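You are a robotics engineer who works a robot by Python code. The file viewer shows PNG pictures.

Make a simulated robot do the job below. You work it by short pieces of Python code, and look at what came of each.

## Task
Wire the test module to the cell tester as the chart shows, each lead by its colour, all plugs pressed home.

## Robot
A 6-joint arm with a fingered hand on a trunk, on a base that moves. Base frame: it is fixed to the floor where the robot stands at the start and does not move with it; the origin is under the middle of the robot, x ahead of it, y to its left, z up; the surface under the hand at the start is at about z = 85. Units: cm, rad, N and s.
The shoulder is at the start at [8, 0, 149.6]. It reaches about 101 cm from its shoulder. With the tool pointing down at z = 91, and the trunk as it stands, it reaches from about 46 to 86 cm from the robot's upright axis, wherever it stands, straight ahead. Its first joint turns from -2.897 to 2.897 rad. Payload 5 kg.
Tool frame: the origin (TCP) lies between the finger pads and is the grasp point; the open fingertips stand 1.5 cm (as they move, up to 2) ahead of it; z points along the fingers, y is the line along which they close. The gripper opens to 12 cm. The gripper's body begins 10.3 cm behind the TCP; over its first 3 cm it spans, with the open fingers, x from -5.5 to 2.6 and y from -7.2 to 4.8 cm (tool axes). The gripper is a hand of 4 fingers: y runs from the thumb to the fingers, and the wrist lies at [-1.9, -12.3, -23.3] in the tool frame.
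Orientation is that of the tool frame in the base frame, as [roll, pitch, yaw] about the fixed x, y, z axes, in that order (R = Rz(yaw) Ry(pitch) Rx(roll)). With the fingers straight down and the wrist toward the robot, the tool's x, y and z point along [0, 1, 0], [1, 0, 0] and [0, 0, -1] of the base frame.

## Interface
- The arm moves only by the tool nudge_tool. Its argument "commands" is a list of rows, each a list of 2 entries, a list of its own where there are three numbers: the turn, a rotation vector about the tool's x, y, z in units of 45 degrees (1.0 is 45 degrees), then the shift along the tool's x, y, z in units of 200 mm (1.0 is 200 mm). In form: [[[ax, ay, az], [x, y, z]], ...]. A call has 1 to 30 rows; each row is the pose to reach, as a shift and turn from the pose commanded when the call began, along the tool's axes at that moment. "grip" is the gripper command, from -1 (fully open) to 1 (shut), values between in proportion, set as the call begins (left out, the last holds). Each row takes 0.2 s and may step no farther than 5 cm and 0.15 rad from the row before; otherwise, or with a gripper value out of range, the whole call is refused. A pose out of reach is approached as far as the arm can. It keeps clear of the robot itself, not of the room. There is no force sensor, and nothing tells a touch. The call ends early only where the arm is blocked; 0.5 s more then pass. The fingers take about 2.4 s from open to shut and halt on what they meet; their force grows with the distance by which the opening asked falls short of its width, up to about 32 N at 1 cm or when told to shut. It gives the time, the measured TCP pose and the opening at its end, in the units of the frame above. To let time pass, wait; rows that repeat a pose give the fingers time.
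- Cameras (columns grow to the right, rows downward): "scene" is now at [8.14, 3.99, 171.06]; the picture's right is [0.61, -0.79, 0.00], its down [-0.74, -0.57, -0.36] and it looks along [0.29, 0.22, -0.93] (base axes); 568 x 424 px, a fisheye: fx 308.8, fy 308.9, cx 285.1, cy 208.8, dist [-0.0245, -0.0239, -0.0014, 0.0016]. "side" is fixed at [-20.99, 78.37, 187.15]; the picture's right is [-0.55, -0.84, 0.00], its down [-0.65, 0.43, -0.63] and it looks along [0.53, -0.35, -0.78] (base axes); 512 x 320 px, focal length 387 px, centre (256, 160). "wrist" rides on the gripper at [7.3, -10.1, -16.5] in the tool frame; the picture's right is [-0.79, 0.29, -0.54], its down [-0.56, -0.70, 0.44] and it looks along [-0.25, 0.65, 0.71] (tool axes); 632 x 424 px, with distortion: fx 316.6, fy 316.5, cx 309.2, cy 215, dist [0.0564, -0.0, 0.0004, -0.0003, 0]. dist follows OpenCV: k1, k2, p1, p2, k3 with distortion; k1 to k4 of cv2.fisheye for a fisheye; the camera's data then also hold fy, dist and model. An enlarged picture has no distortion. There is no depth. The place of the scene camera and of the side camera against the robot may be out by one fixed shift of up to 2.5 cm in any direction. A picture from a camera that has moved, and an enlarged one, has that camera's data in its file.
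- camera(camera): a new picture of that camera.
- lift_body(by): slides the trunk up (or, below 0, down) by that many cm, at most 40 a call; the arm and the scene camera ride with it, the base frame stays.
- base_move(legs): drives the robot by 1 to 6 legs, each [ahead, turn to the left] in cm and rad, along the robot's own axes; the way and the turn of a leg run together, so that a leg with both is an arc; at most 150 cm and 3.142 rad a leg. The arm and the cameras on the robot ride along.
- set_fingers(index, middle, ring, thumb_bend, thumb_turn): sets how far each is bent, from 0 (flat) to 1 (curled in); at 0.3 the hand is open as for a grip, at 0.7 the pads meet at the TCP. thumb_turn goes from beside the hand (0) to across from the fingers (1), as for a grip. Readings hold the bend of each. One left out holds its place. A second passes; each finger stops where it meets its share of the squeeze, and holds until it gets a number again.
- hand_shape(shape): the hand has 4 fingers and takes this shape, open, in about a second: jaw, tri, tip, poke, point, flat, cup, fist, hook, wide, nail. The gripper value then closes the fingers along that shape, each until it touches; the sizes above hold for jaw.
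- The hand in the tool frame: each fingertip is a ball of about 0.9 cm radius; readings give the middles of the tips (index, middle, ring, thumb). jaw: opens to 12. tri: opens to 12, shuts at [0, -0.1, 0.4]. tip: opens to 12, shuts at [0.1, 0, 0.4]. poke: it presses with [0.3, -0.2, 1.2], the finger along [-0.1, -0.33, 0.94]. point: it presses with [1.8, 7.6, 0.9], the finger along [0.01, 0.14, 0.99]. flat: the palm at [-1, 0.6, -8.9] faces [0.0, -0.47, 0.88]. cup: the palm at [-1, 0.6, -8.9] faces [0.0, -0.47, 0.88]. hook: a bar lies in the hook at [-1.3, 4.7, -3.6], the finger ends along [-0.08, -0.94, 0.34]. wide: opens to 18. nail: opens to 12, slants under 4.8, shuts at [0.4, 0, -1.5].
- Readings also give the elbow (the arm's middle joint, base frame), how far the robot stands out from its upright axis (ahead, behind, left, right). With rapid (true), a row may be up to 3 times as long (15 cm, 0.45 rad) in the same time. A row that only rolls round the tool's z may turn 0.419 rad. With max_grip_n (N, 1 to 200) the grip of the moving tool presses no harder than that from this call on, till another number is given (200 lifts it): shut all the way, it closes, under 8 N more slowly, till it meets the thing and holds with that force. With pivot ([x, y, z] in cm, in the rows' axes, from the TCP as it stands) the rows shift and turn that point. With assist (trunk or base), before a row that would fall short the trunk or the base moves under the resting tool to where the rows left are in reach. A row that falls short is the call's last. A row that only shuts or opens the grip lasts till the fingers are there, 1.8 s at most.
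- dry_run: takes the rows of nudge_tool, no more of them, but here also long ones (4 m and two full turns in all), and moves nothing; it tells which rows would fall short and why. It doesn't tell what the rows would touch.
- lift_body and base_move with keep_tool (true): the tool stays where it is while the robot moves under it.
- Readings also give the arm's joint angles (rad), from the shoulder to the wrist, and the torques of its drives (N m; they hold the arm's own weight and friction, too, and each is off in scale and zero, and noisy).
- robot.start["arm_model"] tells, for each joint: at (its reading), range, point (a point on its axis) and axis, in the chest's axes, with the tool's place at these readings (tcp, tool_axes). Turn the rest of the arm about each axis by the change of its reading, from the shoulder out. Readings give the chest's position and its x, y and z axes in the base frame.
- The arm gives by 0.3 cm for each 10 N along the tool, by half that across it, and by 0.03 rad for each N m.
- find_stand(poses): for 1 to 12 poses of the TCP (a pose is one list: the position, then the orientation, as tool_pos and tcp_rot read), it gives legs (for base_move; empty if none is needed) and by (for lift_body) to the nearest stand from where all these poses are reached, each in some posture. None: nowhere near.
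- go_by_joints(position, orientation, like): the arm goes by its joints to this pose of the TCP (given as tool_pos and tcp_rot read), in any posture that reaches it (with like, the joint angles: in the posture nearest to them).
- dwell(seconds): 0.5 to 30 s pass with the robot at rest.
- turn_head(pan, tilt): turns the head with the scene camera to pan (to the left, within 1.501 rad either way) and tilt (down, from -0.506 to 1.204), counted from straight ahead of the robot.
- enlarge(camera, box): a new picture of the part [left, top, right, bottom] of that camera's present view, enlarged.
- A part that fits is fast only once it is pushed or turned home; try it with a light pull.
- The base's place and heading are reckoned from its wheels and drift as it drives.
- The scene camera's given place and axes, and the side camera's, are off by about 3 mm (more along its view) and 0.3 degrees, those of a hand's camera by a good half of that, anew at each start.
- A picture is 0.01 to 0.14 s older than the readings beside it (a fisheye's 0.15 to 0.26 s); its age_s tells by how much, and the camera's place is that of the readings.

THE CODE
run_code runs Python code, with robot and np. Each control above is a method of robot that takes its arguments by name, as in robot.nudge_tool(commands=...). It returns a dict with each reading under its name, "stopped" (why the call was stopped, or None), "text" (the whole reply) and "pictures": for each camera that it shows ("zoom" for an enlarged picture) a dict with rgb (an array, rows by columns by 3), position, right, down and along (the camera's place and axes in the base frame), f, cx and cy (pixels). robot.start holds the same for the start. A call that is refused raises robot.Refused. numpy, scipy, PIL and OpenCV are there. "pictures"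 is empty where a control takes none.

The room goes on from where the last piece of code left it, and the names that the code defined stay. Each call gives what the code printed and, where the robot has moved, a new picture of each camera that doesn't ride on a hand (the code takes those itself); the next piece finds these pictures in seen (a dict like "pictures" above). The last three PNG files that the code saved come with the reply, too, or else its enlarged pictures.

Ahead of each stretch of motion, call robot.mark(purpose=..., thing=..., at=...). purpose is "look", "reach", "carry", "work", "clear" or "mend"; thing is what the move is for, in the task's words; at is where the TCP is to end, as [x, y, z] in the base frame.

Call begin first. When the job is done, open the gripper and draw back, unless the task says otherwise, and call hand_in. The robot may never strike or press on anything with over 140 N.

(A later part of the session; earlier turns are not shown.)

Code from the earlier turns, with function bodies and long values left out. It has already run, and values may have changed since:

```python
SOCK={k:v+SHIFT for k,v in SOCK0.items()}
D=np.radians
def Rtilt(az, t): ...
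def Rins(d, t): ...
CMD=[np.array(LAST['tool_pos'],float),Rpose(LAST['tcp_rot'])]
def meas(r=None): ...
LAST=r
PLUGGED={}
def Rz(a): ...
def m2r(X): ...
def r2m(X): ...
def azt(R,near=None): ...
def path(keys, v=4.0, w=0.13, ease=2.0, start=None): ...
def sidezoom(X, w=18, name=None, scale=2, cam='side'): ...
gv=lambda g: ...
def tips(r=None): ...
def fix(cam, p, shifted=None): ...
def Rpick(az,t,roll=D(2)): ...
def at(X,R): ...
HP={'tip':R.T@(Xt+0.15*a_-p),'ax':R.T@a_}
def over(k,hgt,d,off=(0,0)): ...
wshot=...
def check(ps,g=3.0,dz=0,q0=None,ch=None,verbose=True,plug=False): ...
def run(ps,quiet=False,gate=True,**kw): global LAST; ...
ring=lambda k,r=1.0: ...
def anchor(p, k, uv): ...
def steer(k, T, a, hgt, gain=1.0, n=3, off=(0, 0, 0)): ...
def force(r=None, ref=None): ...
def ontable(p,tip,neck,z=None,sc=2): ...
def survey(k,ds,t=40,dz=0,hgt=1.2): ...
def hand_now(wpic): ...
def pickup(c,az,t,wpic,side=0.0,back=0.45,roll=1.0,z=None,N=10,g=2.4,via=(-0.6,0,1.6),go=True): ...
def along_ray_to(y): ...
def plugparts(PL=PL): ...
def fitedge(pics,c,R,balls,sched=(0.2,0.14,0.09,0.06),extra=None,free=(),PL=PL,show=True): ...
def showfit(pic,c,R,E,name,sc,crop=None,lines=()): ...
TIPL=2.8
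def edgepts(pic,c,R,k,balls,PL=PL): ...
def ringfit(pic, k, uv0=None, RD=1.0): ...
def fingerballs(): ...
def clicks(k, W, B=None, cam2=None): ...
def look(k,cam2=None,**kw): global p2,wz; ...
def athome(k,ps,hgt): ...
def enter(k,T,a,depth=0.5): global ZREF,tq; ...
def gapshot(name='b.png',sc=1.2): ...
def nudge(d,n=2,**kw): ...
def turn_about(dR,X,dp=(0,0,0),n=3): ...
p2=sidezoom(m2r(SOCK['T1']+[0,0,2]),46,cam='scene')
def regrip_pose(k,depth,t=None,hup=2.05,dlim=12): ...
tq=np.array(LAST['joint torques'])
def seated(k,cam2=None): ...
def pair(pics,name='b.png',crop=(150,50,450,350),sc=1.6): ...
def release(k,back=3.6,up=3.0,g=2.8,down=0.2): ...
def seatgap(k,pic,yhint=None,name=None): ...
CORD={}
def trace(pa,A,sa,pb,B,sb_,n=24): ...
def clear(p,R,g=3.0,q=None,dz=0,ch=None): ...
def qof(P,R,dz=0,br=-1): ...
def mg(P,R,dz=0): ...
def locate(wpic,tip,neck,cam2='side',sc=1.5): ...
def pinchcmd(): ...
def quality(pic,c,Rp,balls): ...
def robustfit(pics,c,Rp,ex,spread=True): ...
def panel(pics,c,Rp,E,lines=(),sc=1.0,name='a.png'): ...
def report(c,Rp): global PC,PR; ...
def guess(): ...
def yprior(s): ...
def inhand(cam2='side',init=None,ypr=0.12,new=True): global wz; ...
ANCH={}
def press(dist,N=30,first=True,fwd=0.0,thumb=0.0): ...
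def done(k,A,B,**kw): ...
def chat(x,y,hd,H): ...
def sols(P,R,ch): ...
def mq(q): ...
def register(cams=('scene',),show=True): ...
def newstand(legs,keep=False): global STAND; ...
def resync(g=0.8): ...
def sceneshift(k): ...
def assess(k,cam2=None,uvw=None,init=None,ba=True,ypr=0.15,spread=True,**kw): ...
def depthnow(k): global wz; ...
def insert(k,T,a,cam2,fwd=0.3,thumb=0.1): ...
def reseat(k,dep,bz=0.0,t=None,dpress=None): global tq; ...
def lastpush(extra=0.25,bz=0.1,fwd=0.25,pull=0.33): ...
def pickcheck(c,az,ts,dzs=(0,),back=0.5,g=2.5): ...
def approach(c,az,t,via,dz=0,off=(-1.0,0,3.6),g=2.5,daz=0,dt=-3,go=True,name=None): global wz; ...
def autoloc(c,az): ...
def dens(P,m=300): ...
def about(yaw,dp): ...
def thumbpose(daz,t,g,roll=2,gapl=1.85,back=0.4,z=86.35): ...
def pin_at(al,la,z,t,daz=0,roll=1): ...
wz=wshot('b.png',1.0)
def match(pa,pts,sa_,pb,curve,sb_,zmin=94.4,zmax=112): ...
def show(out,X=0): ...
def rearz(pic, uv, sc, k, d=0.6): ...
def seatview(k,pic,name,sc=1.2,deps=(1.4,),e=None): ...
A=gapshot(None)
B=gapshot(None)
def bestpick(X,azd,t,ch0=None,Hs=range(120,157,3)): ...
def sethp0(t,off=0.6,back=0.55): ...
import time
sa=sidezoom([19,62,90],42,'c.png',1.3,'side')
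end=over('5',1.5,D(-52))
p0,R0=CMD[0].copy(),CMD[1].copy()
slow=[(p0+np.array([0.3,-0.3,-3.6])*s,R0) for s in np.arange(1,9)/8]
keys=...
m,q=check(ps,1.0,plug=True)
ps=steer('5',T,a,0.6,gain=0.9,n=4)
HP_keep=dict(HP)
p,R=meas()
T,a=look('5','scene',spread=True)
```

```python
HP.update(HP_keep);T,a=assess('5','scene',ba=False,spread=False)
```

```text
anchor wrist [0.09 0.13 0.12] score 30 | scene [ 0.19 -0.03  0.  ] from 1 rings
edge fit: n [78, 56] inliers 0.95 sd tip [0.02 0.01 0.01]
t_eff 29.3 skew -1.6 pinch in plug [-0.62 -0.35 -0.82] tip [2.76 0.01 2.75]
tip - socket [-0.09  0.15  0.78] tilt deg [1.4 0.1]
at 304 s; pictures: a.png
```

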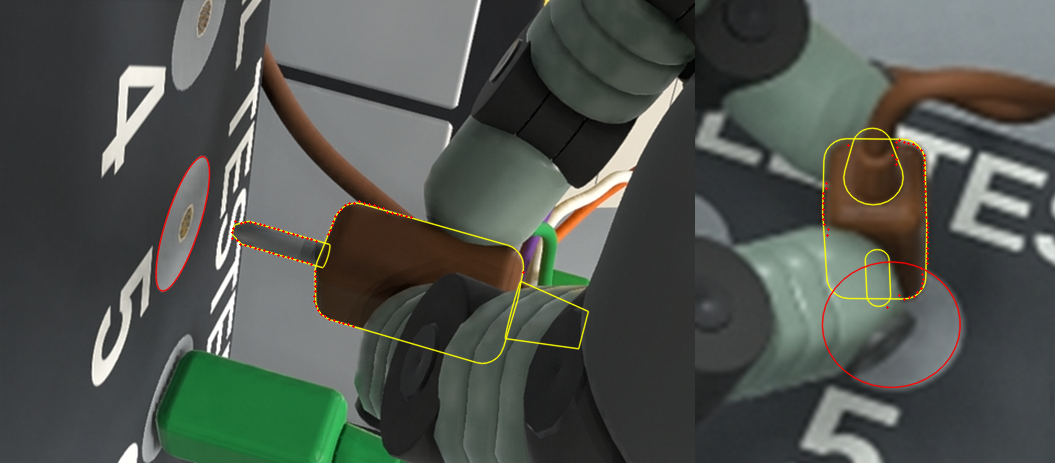

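```python
run(steer('5',T,a,0.3,gain=0.5,n=2));p,R=meas();print('propagated',p+R@HP['tip']-m2r(SOCK['5']))
T,a=look('5','scene',spread=False)
```

```text
t 304.8 pos [24.01, 28.06, 95.0] err [-0.12 -0.02  0.36] rot err [0.003, -0.002, -0.007] gap 0.89 tips [0.14, 1.14, 0.49] [0.21, -1.61, 0.22]
propagated [ 0.19 -0.09  0.54]
anchor wrist [0.06 0.06 0.12] score 29 | scene [ 0.18 -0.02  0.  ] from 1 rings
edge fit: n [90, 31] inliers 0.94 sd tip [0.05 0.02 0.01]
t_eff 26.2 skew -3.5 pinch in plug [-0.69 -0.01 -0.32] tip [ 3.16 -0.41  2.18]
tip - socket [-0.57  0.21  0.45] tilt deg [-2.6  1.6]
at 305 s; pictures: scene, side, a.png
```

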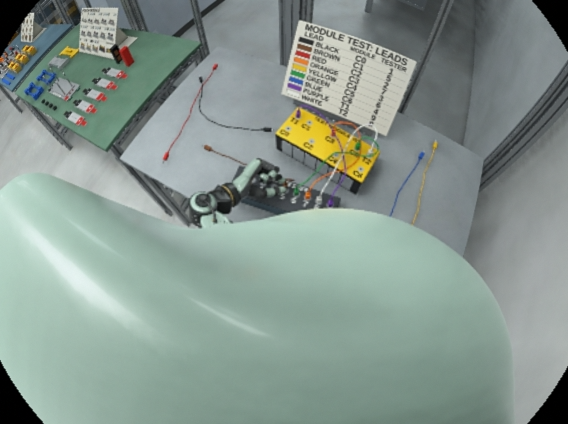

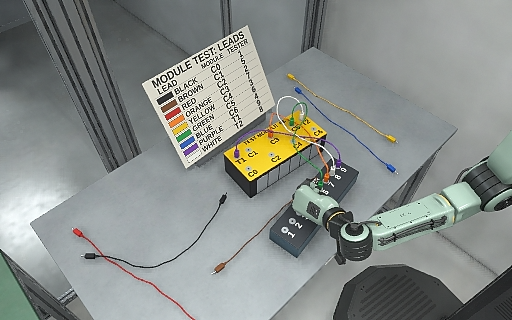

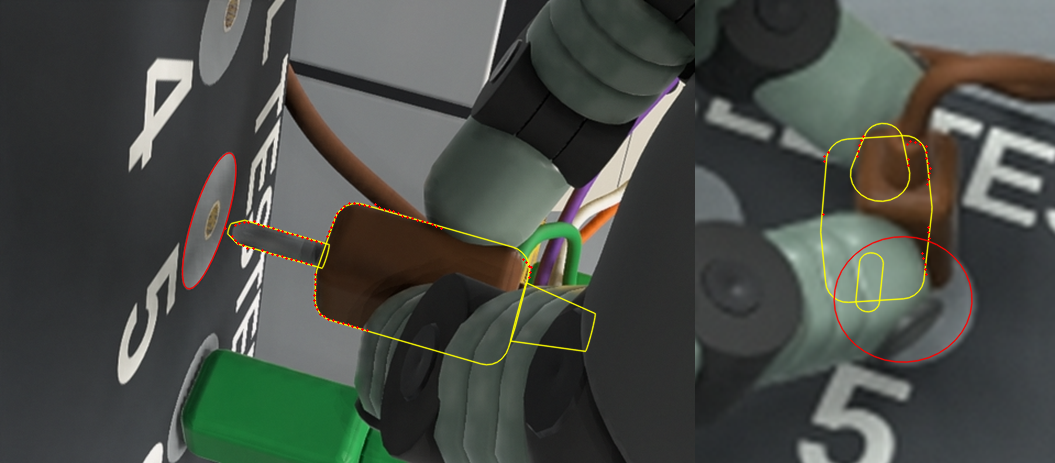

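```python
def tight(k,cam2,new=False,sig=0.15,hp=None):
    global wz,p2
    if hp: HP.update(hp)
    if new:
        wz=wshot()
        if cam2: X=SOCK[k]+[0,0,2.0];p2=sidezoom(X if cam2=='side' else m2r(X),42 if cam2=='side' else 46,cam=cam2)
    w=fix('wrist',wz);uv,s=ringfit(w,k)
    if s>13: w,e=anchor(w,k,uv);ANCH['wrist']=e
    else: e=ANCH['wrist'];w['position']=w['position']+e
    pics=[w]
    if cam2:
        f=fix(cam2,p2)
        if cam2=='scene': f['position']=f['position']+ANCH['scene']
        pics.append(f)
    c0,R0=guess();print('ring %.0f anchor'%s,e,'propagated',c0+TIPL*R0[:,0]-m2r(SOCK[k]));balls=fingerballs()
    v=c0-w['position'];v/=np.linalg.norm(v)
    c1,R1,_,E=fitedge([w],c0,R0,balls,(0.2,0.12,0.07),extra=lambda c,R:[(c-c0)@v/0.02,(R[:,0]-R0[:,0])@v/0.01,R[:,2]@R0[:,1]/0.05],show=False)
    ex=lambda c,R:[(c-c0)@v/sig,(R[:,0]-R0[:,0])@v/0.05,R[:,2]@R0[:,1]/0.1]
    c1,R1,_,E=fitedge(pics,c1,R1,balls,(0.16,0.11,0.08,0.06),extra=ex)
    report(c1,R1);a=R1[:,0];T=c1+TIPL*a;print('tip - socket',T-m2r(SOCK[k]),'tilt deg',np.degrees(a[:2]).round(1));panel(pics,c1,R1,E,[ring(k)],1.1);return T,a
t=D(28.8);ax=np.array([np.cos(t),-0.03,np.sin(t)]);ax/=np.linalg.norm(ax)
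T,a=tight('5','scene',hp={'tip':np.array([2.77,-0.02,2.74]),'ax':ax,'y':HP_keep['y']})
```

```text
ring 29 anchor [0.06 0.06 0.12] propagated [ 0.15 -0.09  0.54]
edge fit: n [81, 51] inliers 0.94 sd tip [0.03 0.01 0.01]
t_eff 29.4 skew -1.9 pinch in plug [-0.8  -0.29 -0.71] tip [ 2.97 -0.1   2.75]
tip - socket [ 0.04 -0.07  0.36] tilt deg [0.6 0.1]
at 305 s; pictures: a.png
```

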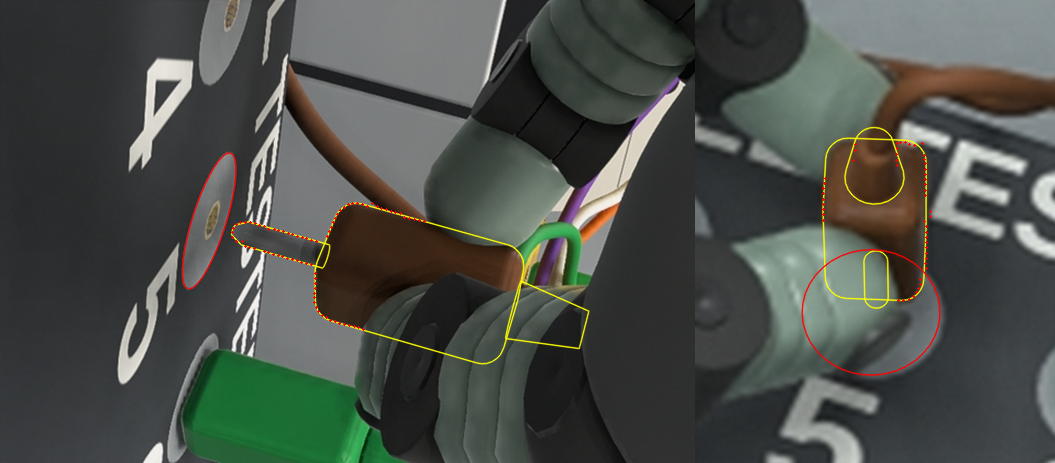

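```python
enter('5',T,a,0.55);T,a=tight('5','scene',new=True)
```

```text
t 306.2 pos [23.75, 28.25, 94.25] err [-0.36  0.1   0.51] rot err [-0.001, -0.003, -0.007] gap 0.86 tips [0.14, 1.14, 0.49] [0.21, -1.61, 0.22]
force [1.22 1.12 1.92]
ring 28 anchor [0.1  0.16 0.11] propagated [-0.24  0.11 -0.39]
edge fit: n [70, 35] inliers 0.90 sd tip [0.04 0.02 0.01]
t_eff 26.1 skew -3.1 pinch in plug [-0.63 -0.16 -0.68] tip [ 2.97 -0.21  2.47]
tip - socket [-0.49  0.23 -0.27] tilt deg [-2.7  1.6]
at 306 s; pictures: scene, side, a.png
```

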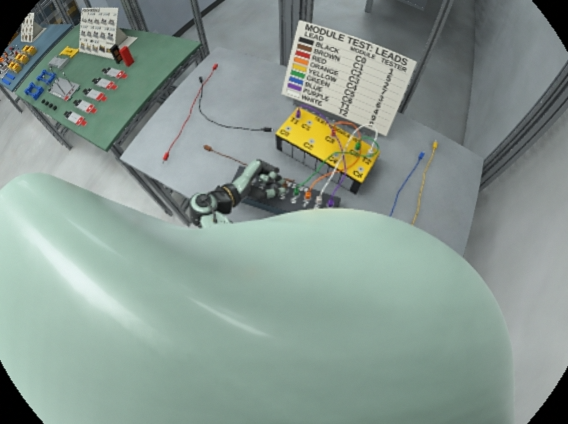

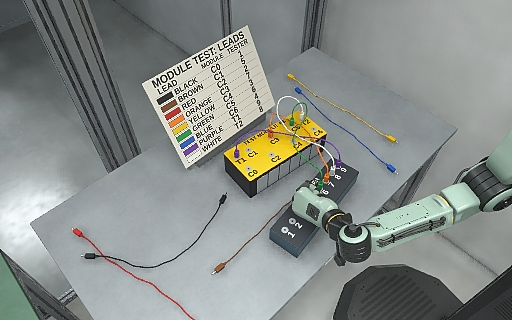

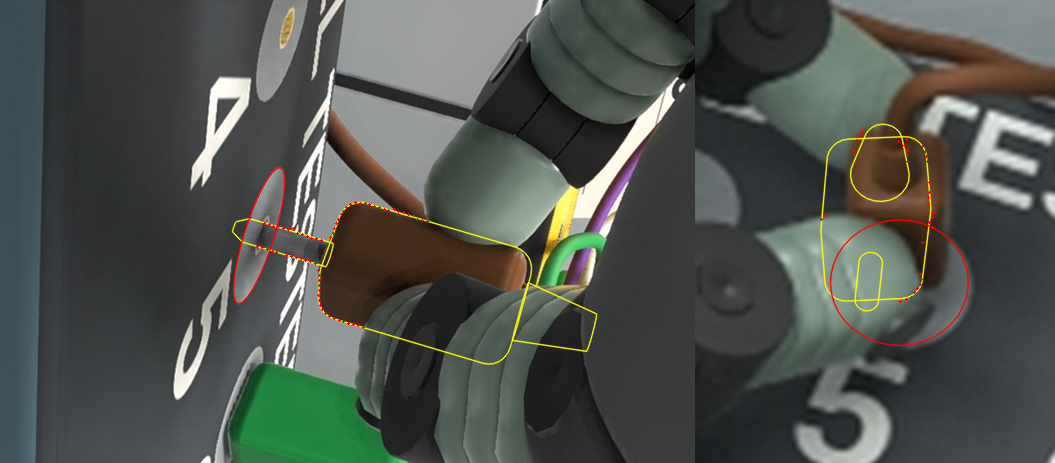

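```python
press(2.3,fwd=0.25,thumb=0.42);gapshot('b.png',1.0);depthnow('5')
```

```text
t 308.0 pos [23.72, 28.35, 92.5] err [-0.23  0.66  1.06] rot err [0.008, -0.01, -0.006] gap 0.67 tips [0.18, 1.4, 0.49] [-0.46, -1.13, 0.21]
force [ 3.52  2.46 21.21]
depth 1.38 tilt [-2.  -1.2] q 44 ring 16
at 308 s; pictures: scene, side, b.png
```

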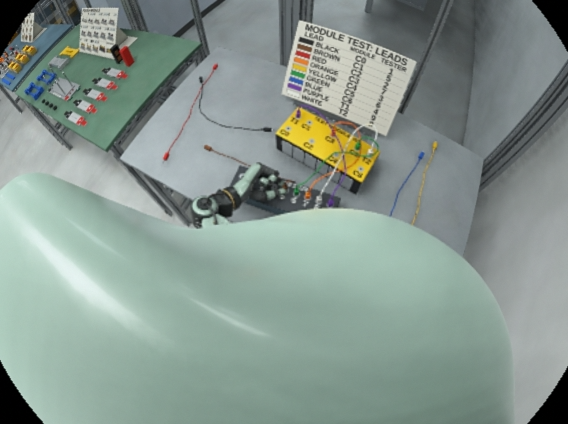

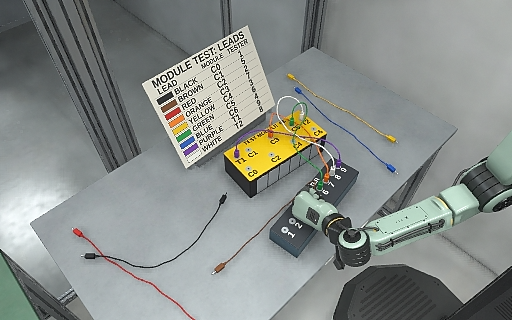

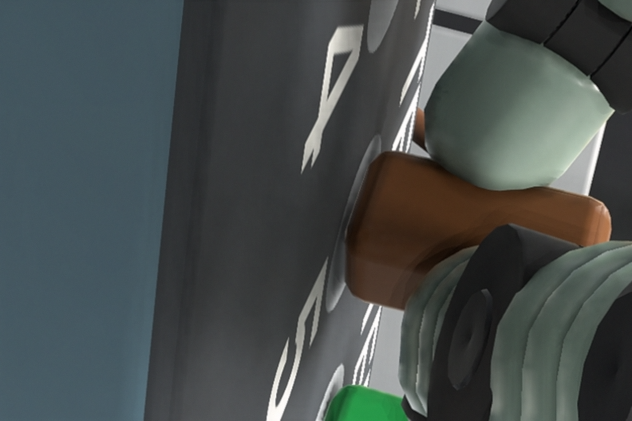

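```python
def pulltest(k,extra=0.0,fwd=0.25,thumb=0.3,up=0.42,**kw):
    if extra: nudge([0,0,-extra],1)
    A=gapshot(None);z1=meas()[0][2];fw=CMD[1][:,2].copy();fw[2]=0;fw/=np.linalg.norm(fw);th=np.array([fw[1],-fw[0],0])
    nudge(np.array([0,0,z1-CMD[0][2]+up])-fwd*fw-thumb*th,3);B=gapshot(None);print('tool rose %.2f'%(meas()[0][2]-z1))
    if force(ref=tq)[2]<-1: done(k,A,B,**kw)
    else: pair([A,B]);return A
pulltest('5',fwd=0.35,thumb=0.3)
sa=sidezoom([23,60,86],42,'b.png',1.5,'side');sb=sidezoom([26,50,86],55,'c.png',1.4,'scene')
```

```text
t 309.1 pos [23.91, 28.17, 93.04] err [-0.05  0.02  0.12] rot err [0.004, 0.006, -0.006] gap 0.66 tips [0.31, 1.27, 0.49] [-0.23, -1.36, 0.21]
force [ 2.31  0.59 -9.25]
tool rose 0.54
t 310.7 pos [21.52, 30.98, 95.94] err [-0.15  0.05  0.22] rot err [0.002, 0.004, -0.006] gap 2.81 tips [0.09, 2.32, 0.45] [0.0, -2.44, 0.42]
5 gap -0.006 good pts 63 ring score 25 tilt [ 0.4 -2.3]
at 311 s; pictures: scene, side, a.png, b.png, c.png
```

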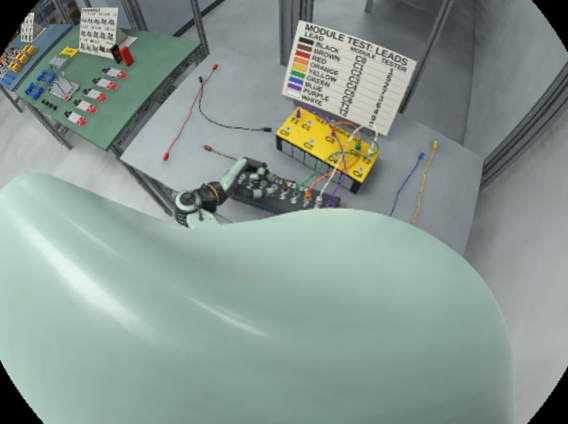

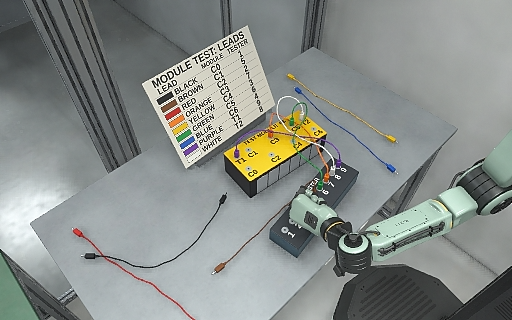

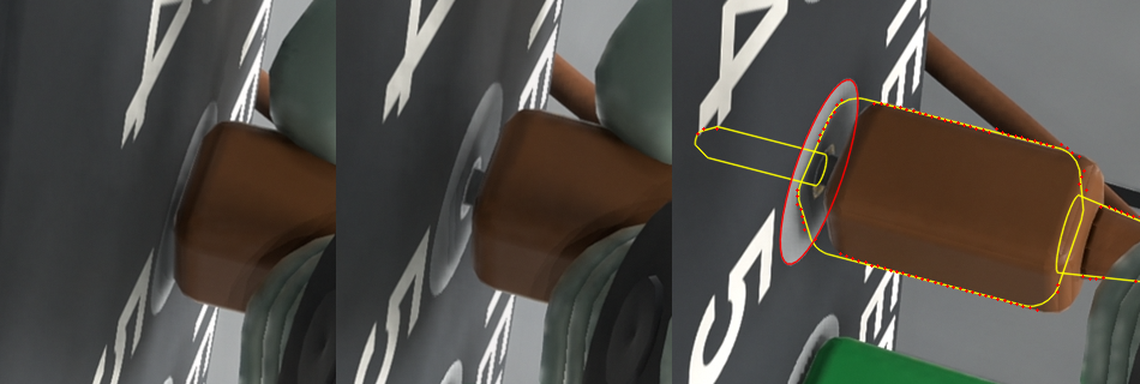

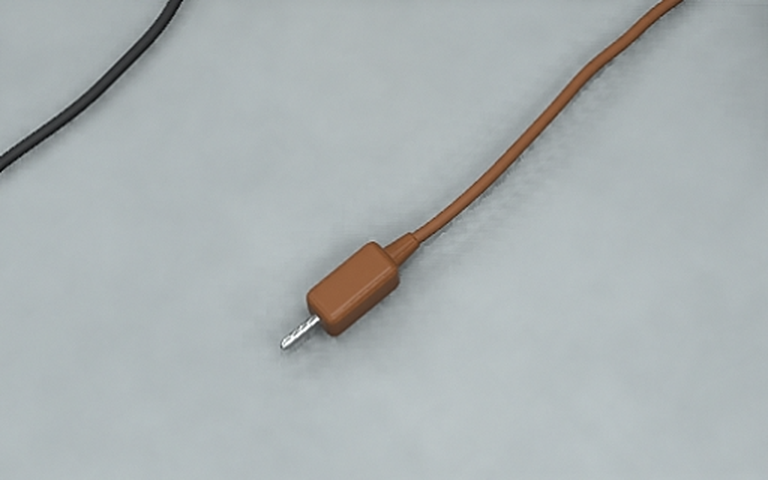

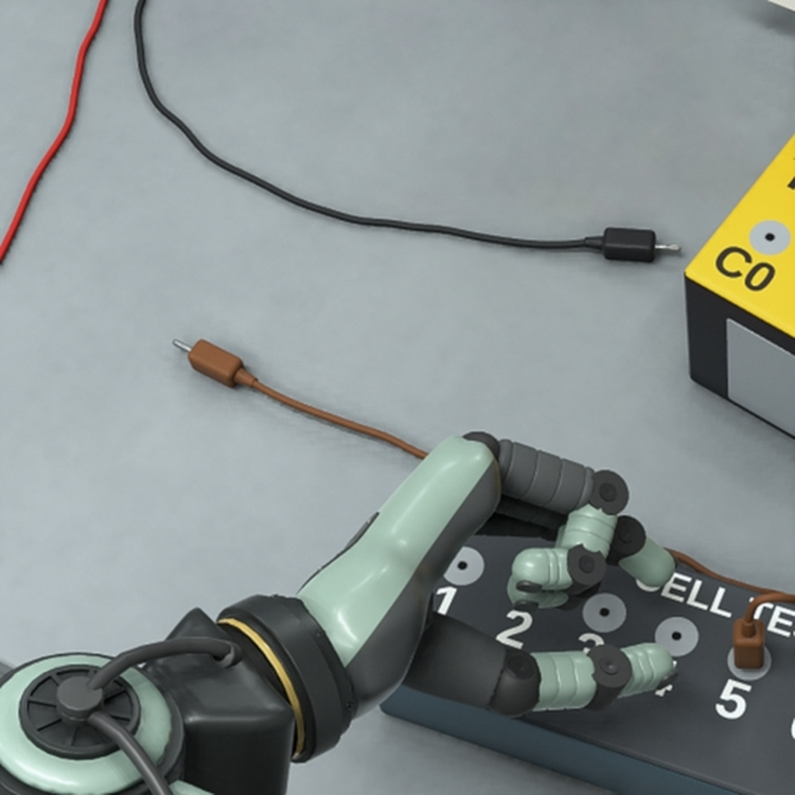

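```python
del PLUGGED['5']
k='5';dep=1.1;az_,t_=azt(CMD[1]);Rn=Rins(az_-np.pi,D(31));X=m2r(SOCK[k])+[0,0,1.4-dep+2.05];pn=X-Rn@np.array([0.2,-0.08,0.45])-[-0.15,0.05,0.15]
robot.mark(purpose='mend',thing='brown plug pulled partly out of socket 5, take it again',at=pn.tolist())
ps=path([(pn,Rn)],v=1.6,w=0.1);check(ps,2.3);run(ps,grip=gv(2.3));tq=np.array(LAST['joint torques'])
print((tips()[[0,3]]-X).round(2));gapshot('c.png',1.0)
run([(CMD[0],CMD[1])],grip=1,max_grip_n=30,quiet=True)
robot.mark(purpose='work',thing='brown plug into socket 5',at=(meas()[0]-[0,0,0.3]).tolist())
press(1.45,first=False,thumb=0.35,fwd=0.1);gapshot('b.png',1.0);
```

```text
6 rows; margin (0.48, 5.0, 0.0) elbow x 9.0 max dq 0.03 q end [-1.26 -0.01  0.    1.48 -1.16 -1.42  0.39] {'tester': (1.4, 'index0', 5), 'plugs': (1.3, 'thumb0/6', 5)}
t 312.3 pos [24.54, 27.94, 93.45] err [-0.11  0.31  0.13] rot err [0.003, 0.001, -0.004] gap 2.33 tips [0.1, 2.0, 0.47] [-0.03, -2.13, 0.45]
[[ 1.72  1.49  0.06]
 [-1.5  -1.1   0.18]]
t 315.3 pos [24.45, 27.87, 92.95] err [0.01 0.53 1.08] rot err [0.008, -0.014, -0.004] gap 0.68 tips [0.25, 1.14, 0.49] [-0.25, -1.51, 0.26]
force [ 3.74  0.5  20.5 ]
at 315 s; pictures: scene, side, c.png, b.png
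```

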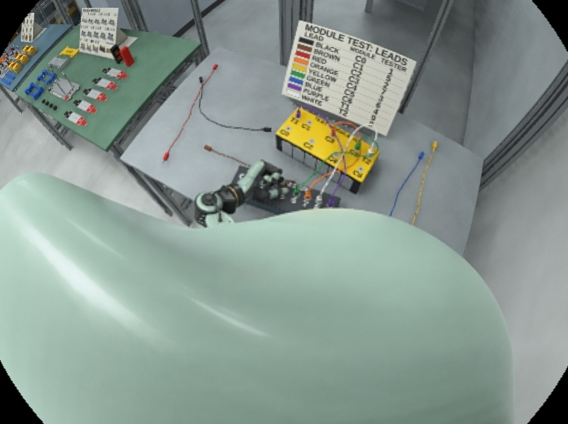

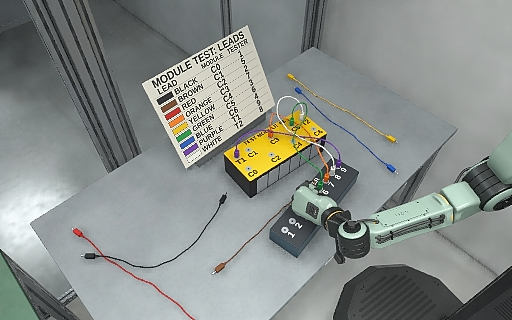

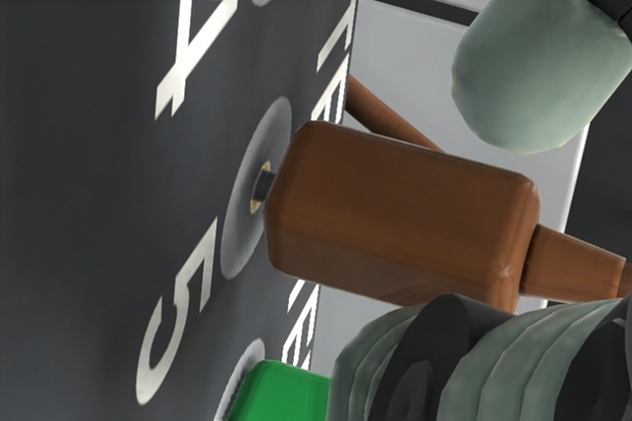

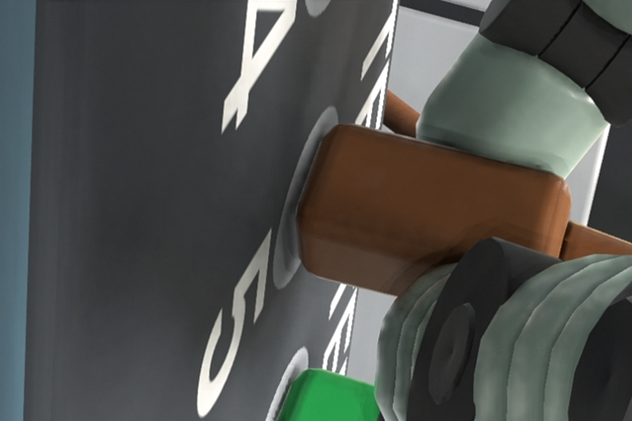

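```python
def lightpull(extra=0.0,fwd=0.25,thumb=0.3,up=0.1):
    global A,B
    if extra: nudge([0,0,-extra],1)
    A=gapshot(None);z1=meas()[0][2];fw=CMD[1][:,2].copy();fw[2]=0;fw/=np.linalg.norm(fw);th=np.array([fw[1],-fw[0],0])
    nudge(np.array([0,0,z1-CMD[0][2]+up])-fwd*fw-thumb*th,3)
    f=force(ref=tq)[2]
    if f>-1.5: nudge([0,0,min(0.25,(f+2.8)/20)],1)
    B=gapshot(None);print('tool rose %.2f'%(meas()[0][2]-z1));pair([A,B]);return force(ref=tq)[2]
lightpull(0.1,fwd=0.2,thumb=0.3,up=0.1)
```

```text
t 315.7 pos [24.42, 27.9, 92.83] err [-0.02  0.56  1.06] rot err [0.008, -0.014, -0.004] gap 0.68 tips [0.25, 1.14, 0.49] [-0.42, -1.48, 0.2]
force [ 3.52  1.32 21.  ]
t 317.4 pos [24.39, 27.93, 93.2] err [-0.16  0.25  0.27] rot err [0.003, -0.001, -0.002] gap 0.69 tips [0.3, 1.08, 0.51] [-0.18, -1.51, 0.33]
force [ 1.88  1.97 -7.27]
tool rose 0.37
at 317 s; pictures: scene, side, b.png
```

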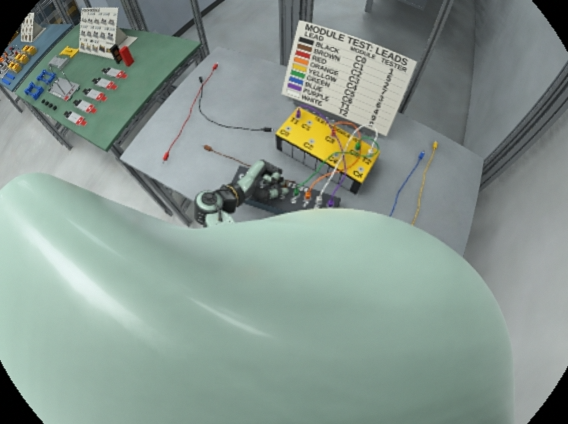

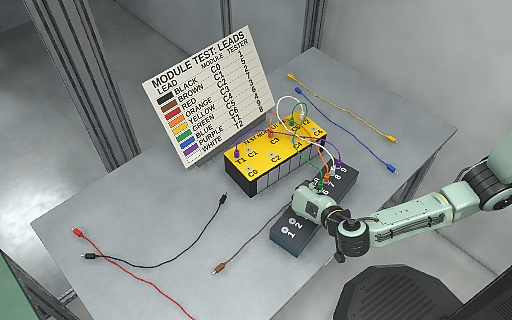

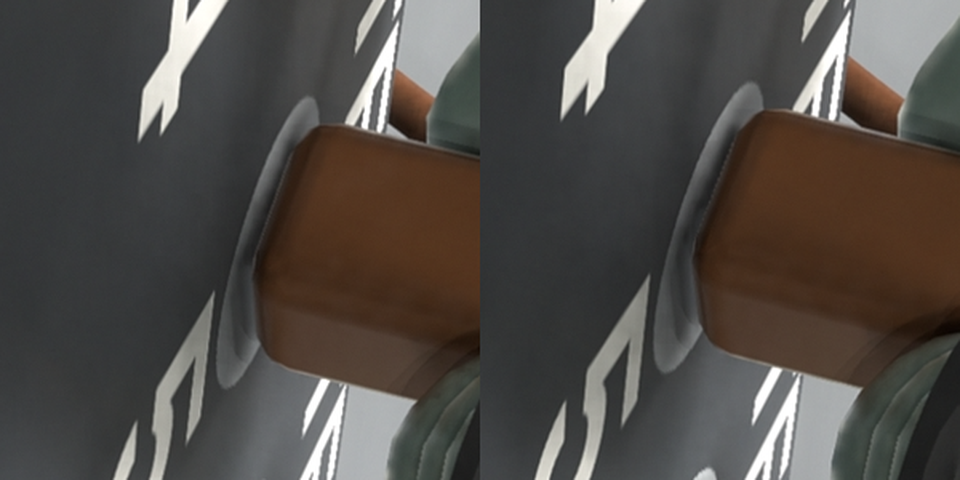

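```python
done('5',A,B,down=0.4)
fa,fb=fix('side',sa),fix('scene',sb)
ca,aa=ontable(fa,(282,348),(417,238),sc=1.5);cb,ab=ontable(fb,(174,341),(256,383),sc=1.4)
sa=sidezoom([42,26,98],56,'b.png',1.9,'side');sb=sidezoom([40,26,98],66,'c.png',1.7,'scene')
```

```text
t 319.7 pos [22.25, 30.4, 95.83] err [-0.06 -0.1   0.3 ] rot err [0.0, 0.001, -0.005] gap 3.01 tips [0.18, 2.27, 0.56] [0.04, -2.45, 0.35]
5 gap 0.020 good pts 86 ring score 22 tilt [-1.5 -1.2]
centre [22.45 61.04 85.58] az 98.8 len 5.24
centre [22.39 61.07 85.58] az 98.9 len 5.19
at 320 s; pictures: scene, side, a.png, b.png, c.png
```

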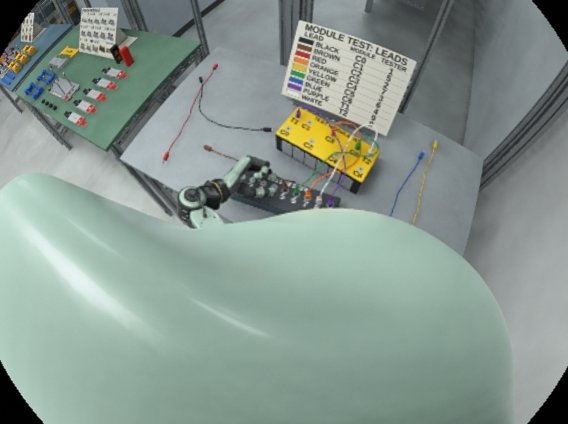

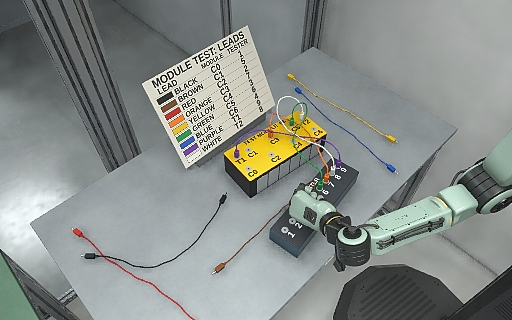

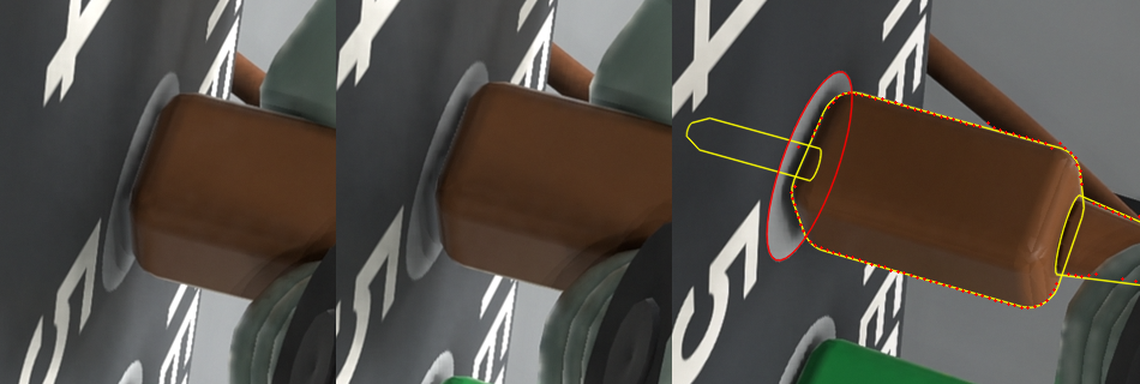

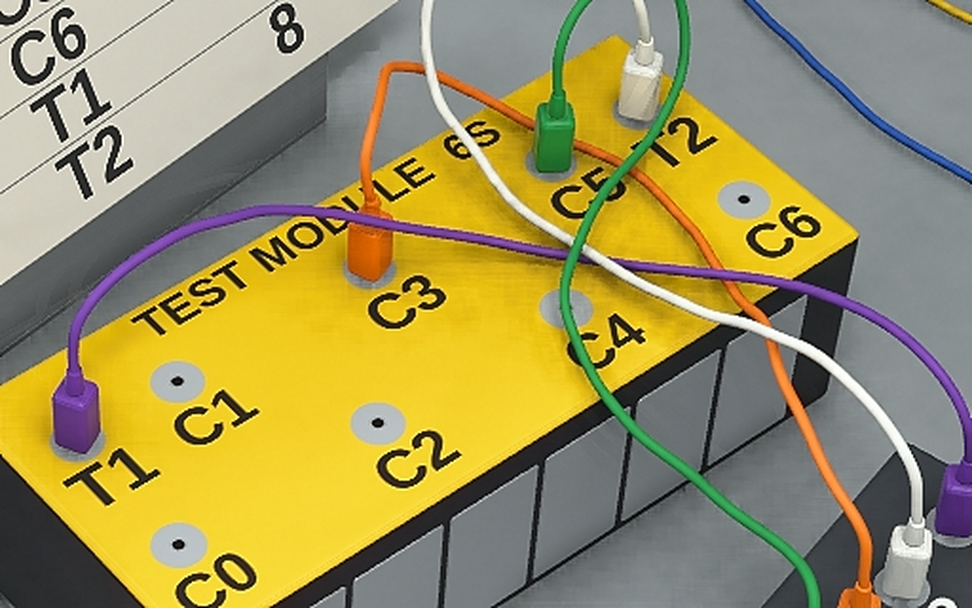

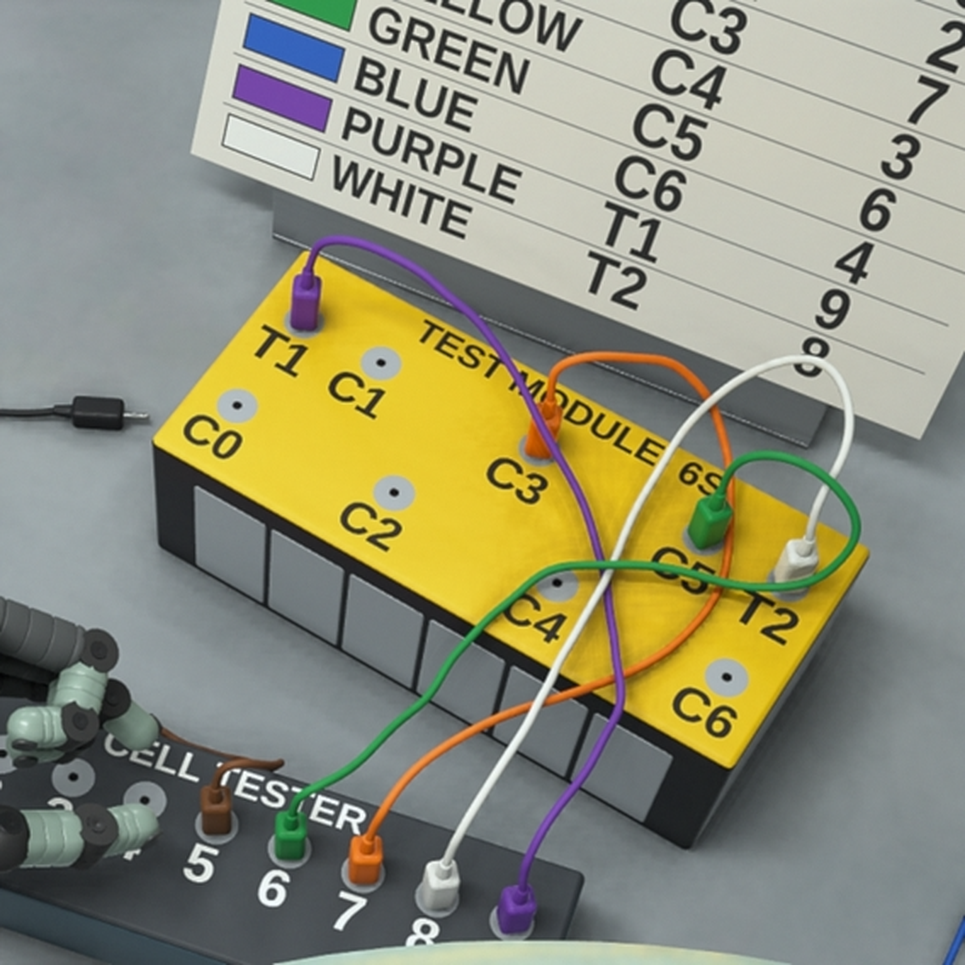

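```python
fa,fb=fix('side',sa),fix('scene',sb);fb['position']=fb['position']+[0.19,0,0]
def cord3(ptsb,curve_a,sb_=1.7,sa_=1.9):
    o=match(fb,ptsb,sb_,fa,curve_a,sa_,zmin=88);out=[]
    for s in o:
        if not s: continue
        out.append(min(s,key=lambda z:np.linalg.norm(z[0]-out[-1]) if out else 0)[0])
    print(np.round(out,1).tolist());return r2m(np.array(out))
CORD['purple']=cord3([(310,268),(335,240),(400,258),(460,305),(505,360),(545,425),(580,490),(600,550),(612,620),(620,690),(600,740),(560,805),(530,870)],[(75,372),(85,305),(150,250),(260,211),(370,217),(500,240),(620,265),(750,277),(850,305),(930,365),(968,455)])
CORD['green']=cord3([(722,490),(740,460),(790,459),(840,490),(856,535),(830,573),(780,586),(700,578),(620,565),(560,568),(510,600),(460,650),(420,710),(360,760),(300,805)],[(557,92),(563,30),(600,-25),(660,-30),(685,20),(675,100),(640,150),(595,210),(567,290),(580,365),(630,425),(710,490),(790,550),(815,600)])
CORD['white']=cord3([(810,538),(835,480),(848,410),(810,358),(750,380),(690,420),(650,480),(615,560),(580,630),(540,695),(490,775),(452,855)],[(645,40),(630,-30),(560,-70),(470,-50),(428,0),(430,80),(470,150),(520,210),(600,265),(700,310),(800,345),(880,410),(917,480),(915,520)])
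CORD['orange']=cord3([(550,398),(570,362),(630,356),(690,372),(718,420),(730,490),(725,570),(700,625),(640,670),(570,693),(480,728),(410,780),(373,838)],[(372,200),(372,130),(390,68),(450,80),(530,122),(620,160),(690,225),(740,295),(780,370),(820,460),(862,530),(865,590)])
for k in CORD:
    P=CORD[k];u=np.r_[0,np.cumsum(np.linalg.norm(np.diff(P,axis=0),axis=1))];CORD[k]=np.stack([np.interp(np.arange(0,u[-1],1.5),u,P[:,j]) for j in range(3)],1)
c=(ca+cb)/2;az=D(98.8);pickcheck(c,az,[35,40,45],dzs=(0,-8))
survey('C1',[-45,-30,-20,-10,0,15,30,45],t=34,dz=0)
```

```text
[[47.4, 39.8, 98.5], [48.0, 38.9, 100.5], [49.2, 36.0, 100.3], [48.5, 32.1, 100.7], [48.4, 29.2, 99.2], [47.6, 26.1, 97.8], [46.8, 23.3, 96.0], [45.2, 20.9, 95.2], [42.5, 18.3, 95.2], [39.1, 15.8, 96.1], [35.8, 14.9, 97.4], [31.9, 14.4, 97.9], [29.7, 14.0, 95.6]]
[[49.2, 17.6, 98.4], [49.4, 17.4, 100.7], [50.9, 15.7, 100.5], [50.6, 13.1, 101.0], [50.0, 11.4, 99.7], [49.1, 11.5, 97.6], [47.6, 13.0, 97.0], [46.3, 16.2, 95.9], [44.6, 19.5, 96.0], [42.8, 21.6, 95.9], [40.6, 22.7, 94.8], [37.1, 23.0, 94.6], [33.5, 22.6, 94.7], [29.0, 22.8, 96.3], [25.9, 23.6, 96.5]]
[[50.6, 13.4, 101.4], [54.1, 15.0, 101.4], [55.1, 17.8, 101.3], [54.5, 19.7, 99.1], [52.2, 21.1, 97.5], [49.1, 21.0, 96.3], [45.2, 20.0, 95.1], [40.8, 19.0, 95.8], [35.9, 18.2, 97.7], [31.0, 17.5, 98.3], [28.3, 17.1, 95.2]]
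[[48.4, 26.6, 98.5], [48.9, 26.3, 100.9], [49.8, 23.9, 102.2], [53.5, 22.3, 98.5], [53.3, 20.1, 97.1], [51.5, 17.9, 95.5], [48.1, 15.7, 95.0], [45.1, 15.1, 94.6], [41.1, 15.8, 95.2], [37.4, 17.4, 96.6], [32.9, 19.3, 97.6], [29.2, 20.3, 97.3], [27.0, 20.5, 94.7]]
t 35 [(0, 0.46), (-8, 0.43)] {}
t 40 [(0, 0.46), (-8, 0.42)] {'tester': (3.2, 'palm0')}
t 45 [(0, 0.46), (-8, 0.41)] {'tester': (2.1, 'palm0')}
-45 q [-0.88  0.38  0.    1.18 -1.02 -1.    0.08] m 1.01 elbow 19.9 side tip/neck -1.9 -1.2 scene 0.3 1.0 {'plugs': (-1.3, 'index1/T1'), 'cord': (-0.9, 'middle1/purple')}
-30 q [-0.81  0.25  0.    1.37 -0.81 -0.77 -0.24] m 1.20 elbow 17.4 side tip/neck -1.2 -1.7 scene -0.1 1.0 {'plugs': (-1.3, 'index1/T1'), 'cord': (-0.2, 'index1/purple')}
-20 q [-0.74  0.18  0.    1.45 -0.56 -0.63 -0.55] m 1.11 elbow 16.3 side tip/neck -1.1 -1.6 scene -0.5 1.0 {'plugs': (-0.6, 'index1/T1'), 'cord': (0.4, 'index1/purple')}
-10 q [-0.66  0.14  0.    1.51 -0.18 -0.55 -0.98] m 1.06 elbow 15.6 side tip/neck -0.4 -1.4 scene -1.0 1.0 {'plugs': (-0.2, 'index0/T1'), 'cord': (1.0, 'index0/purple')}
0 q [-0.57  0.13  0.    1.52  0.27 -0.57 -1.48] m 1.04 elbow 15.6 side tip/neck -0.9 -0.8 scene -2.0 0.3 {'plugs': (0.4, 'index0/T1'), 'cord': (1.5, 'index0/purple')}
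15 q [-0.44  0.16  0.    1.49  0.75 -0.76 -2.05] m 0.95 elbow 17.2 side tip/neck -0.9 -0.9 scene -2.0 -0.5 {'plugs': (1.0, 'index0/T1'), 'cord': (0.8, 'cam0/orange')}
30 q [-0.33  0.24  0.    1.38  0.99 -1.02 -2.38] m 0.62 elbow 20.6 side tip/neck -0.4 -0.4 scene -1.2 -1.1 {'plugs': (1.5, 'index0/T1'), 'cord': (0.9, 'cam0/white')}
45 q [-0.26  0.37  0.    1.19  1.09 -1.28 -2.62] m 0.38 elbow 25.6 side tip/neck -0.0 0.6 scene -0.7 -1.3 {'plugs': (1.2, 'thumb1/C3'), 'cord': (0.2, 'thumb1/purple')}
at 320 s; pictures: none, as the robot has not moved
```

```python
via=[at([20,35,101],Rtilt(D(122),D(-45))),at([21,52,98],Rtilt(D(105),D(8)))]
c,az=approach(c,az,D(41),via,name='brown lead, free plug',off=(-1.0,-0.5,3.4))
```

```text
15 rows; margin (0.32, 5.0, 2.0) elbow x 9.2 max dq 0.23 q end [-1.11  0.27  0.    1.09 -0.46 -0.53  1.49] {'tester': (4.5, 'index0', 0), 'table': (3.2, 'index0', 14), 'plugs': (3.1, 'thumb0/5', 0)}
t 323.1 pos [23.01, 59.98, 89.65] err [-0.15  0.11  0.36] rot err [0.004, 0.008, -0.008] gap 2.68 tips [0.04, 2.25, 0.43] [-0.03, -2.3, 0.28]
plug at [22.15 61.1  85.58] az 98.4 q 43 moved [-0.27  0.05 -0.  ]
at 323 s; pictures: scene, side, a.png
```

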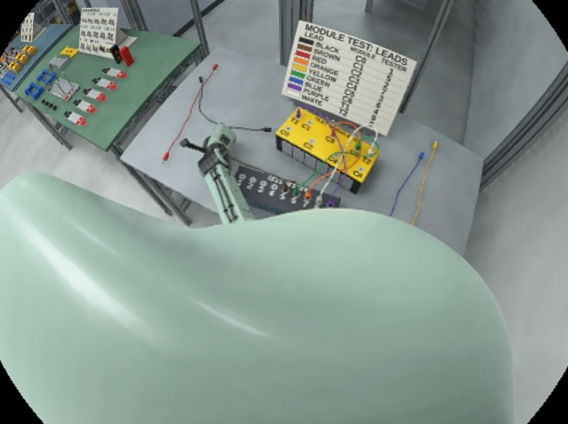

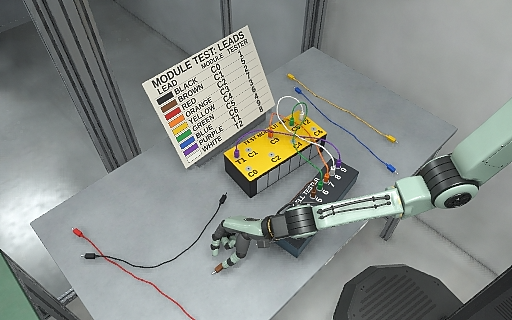

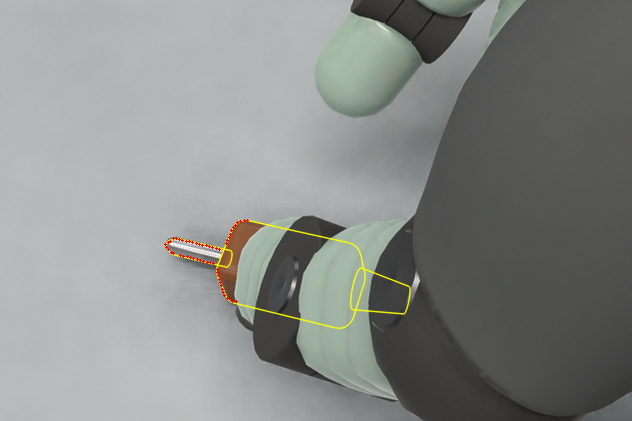

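```python
pickup(c,az,D(41),wz,back=0.55,roll=1.5,z=86.05,N=10,g=2.5)
sethp0(41);inhand(None);along_ray_to(-0.25);print(HP)
P0=pinchcmd();dd=D(42)
t=np.arctan2(HP['ax'][2],HP['ax'][0])-D(4);HP['tip']=HP['tip']+0.25*np.array([np.sin(t),0,-np.cos(t)]);HP['ax']=np.array([np.cos(t),-0.02,np.sin(t)]);HP['ax']/=np.linalg.norm(HP['ax'])
end=over('C1',8,dd)
keys=[at(P0+[0,-0.4,5],Rpick(az,D(39),D(1.5))),at([29,55,104],Rtilt(D(125),D(15))),at([39,44,113],Rtilt(D(180),D(-28))),(end[0]+[-1.5,1,3],Rz(D(-8))@end[1]),end]
ps=path(keys,v=3.5,w=0.13);m,q=check(ps,1.0,plug=True)
```

```text
5 rows; margin (0.9, 3.0, 4.0) elbow x 14.2 max dq 0.07 q end [-1.13  0.3   0.    0.93 -0.65 -0.38  1.73] {'tester': (3.0, 'palm0', 3), 'table': (0.3, 'thumb0', 4)}
t 324.4 pos [22.65, 60.48, 86.62] err [0.27 0.19 0.24] rot err [0.0, -0.004, -0.002] gap 2.72 tips [0.04, 2.25, 0.43] [-0.03, -2.3, 0.28]
tips [[24.84, 61.11, 86.39], [20.36, 60.31, 86.32]] aim [22.23 60.56 86.05]
t 325.7 pos [22.53, 60.32, 86.51] err [0.15 0.03 0.13] rot err [-0.0, -0.001, -0.001] gap 1.22 tips [0.24, 1.19, 0.5] [0.18, -1.47, 0.37]
edge fit: n [67] inliers 1.00 sd tip [0.08 0.09 0.16]
centre [22.52 61.44 85.09] elev -1.1
t_eff 42.0 skew -2.0 pinch in plug [-0.68 -0.36 -1.2 ] tip [1.99 0.01 3.67]
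tip [ 2.17 -0.34  2.97]
{'tip': array([ 2.17, -0.34,  2.97]), 'ax': array([ 0.74, -0.03,  0.67]), 'y': array([-0.02,  1.  ,  0.07])}
25 rows; margin (0.55, 5.0, 12.0) elbow x 13.7 max dq 0.25 q end [-0.28  0.37  0.    1.42  1.   -1.38 -2.33] {'tester': (3.6, 'palm0', 0), 'table': (1.2, 'index0', 0), 'cord': (4.3, 'thumb0/purple', 24), 'pin': (0.7, 'table', 0)}
at 326 s; pictures: scene, side, a.png
```

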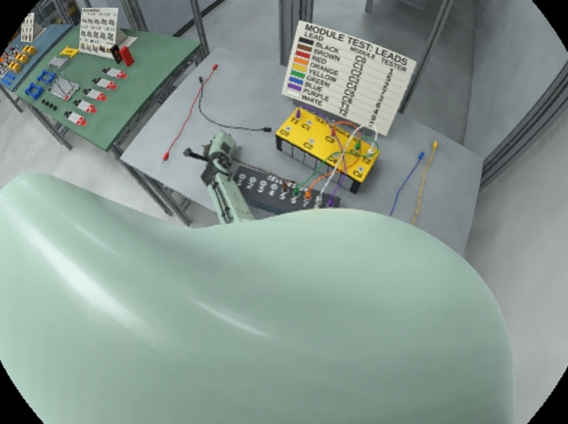

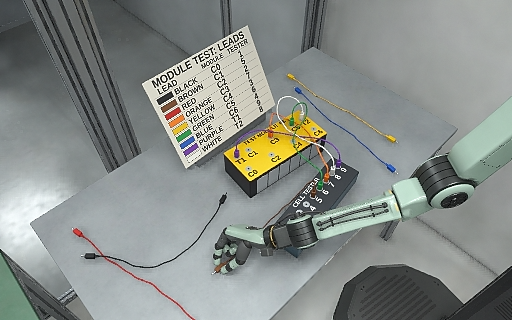

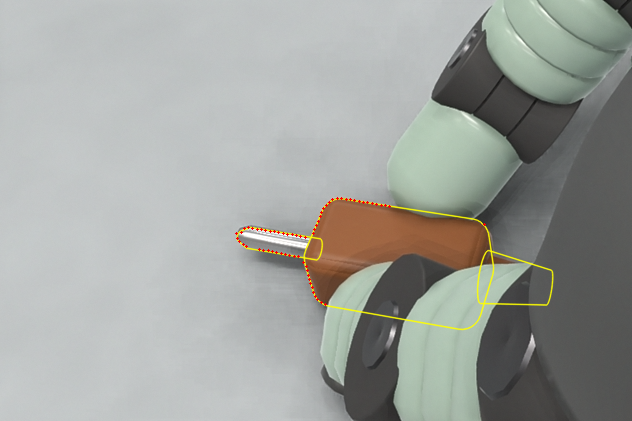

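```python
robot.mark(purpose='carry',thing='brown plug to module socket C1',at=over('C1',1.4,dd)[0].tolist())
run(ps,grip=1,max_grip_n=18);resync()
sa=sidezoom([43,34,100],50,'b.png',1.8,'side');wb=sidezoom(m2r(SOCK['C1']+[-1,-1,6]),150,'c.png',1.5,cam='wrist')
inhand('side')
```

```text
t 331.2 pos [47.03, 35.22, 106.32] err [0.08 0.07 0.24] rot err [0.007, -0.006, -0.0] gap 1.08 tips [0.24, 1.19, 0.5] [0.1, -1.58, 0.24]
edge fit: n [74, 49] inliers 0.98 sd tip [0.01 0.02 0.01]
centre [ 47.65  35.76 105.37] elev -86.9
t_eff 40.4 skew -2.4 pinch in plug [-0.61 -0.16 -0.61] tip [ 2.38 -0.15  3.05]
at 331 s; pictures: scene, side, b.png, c.png, a.png
```

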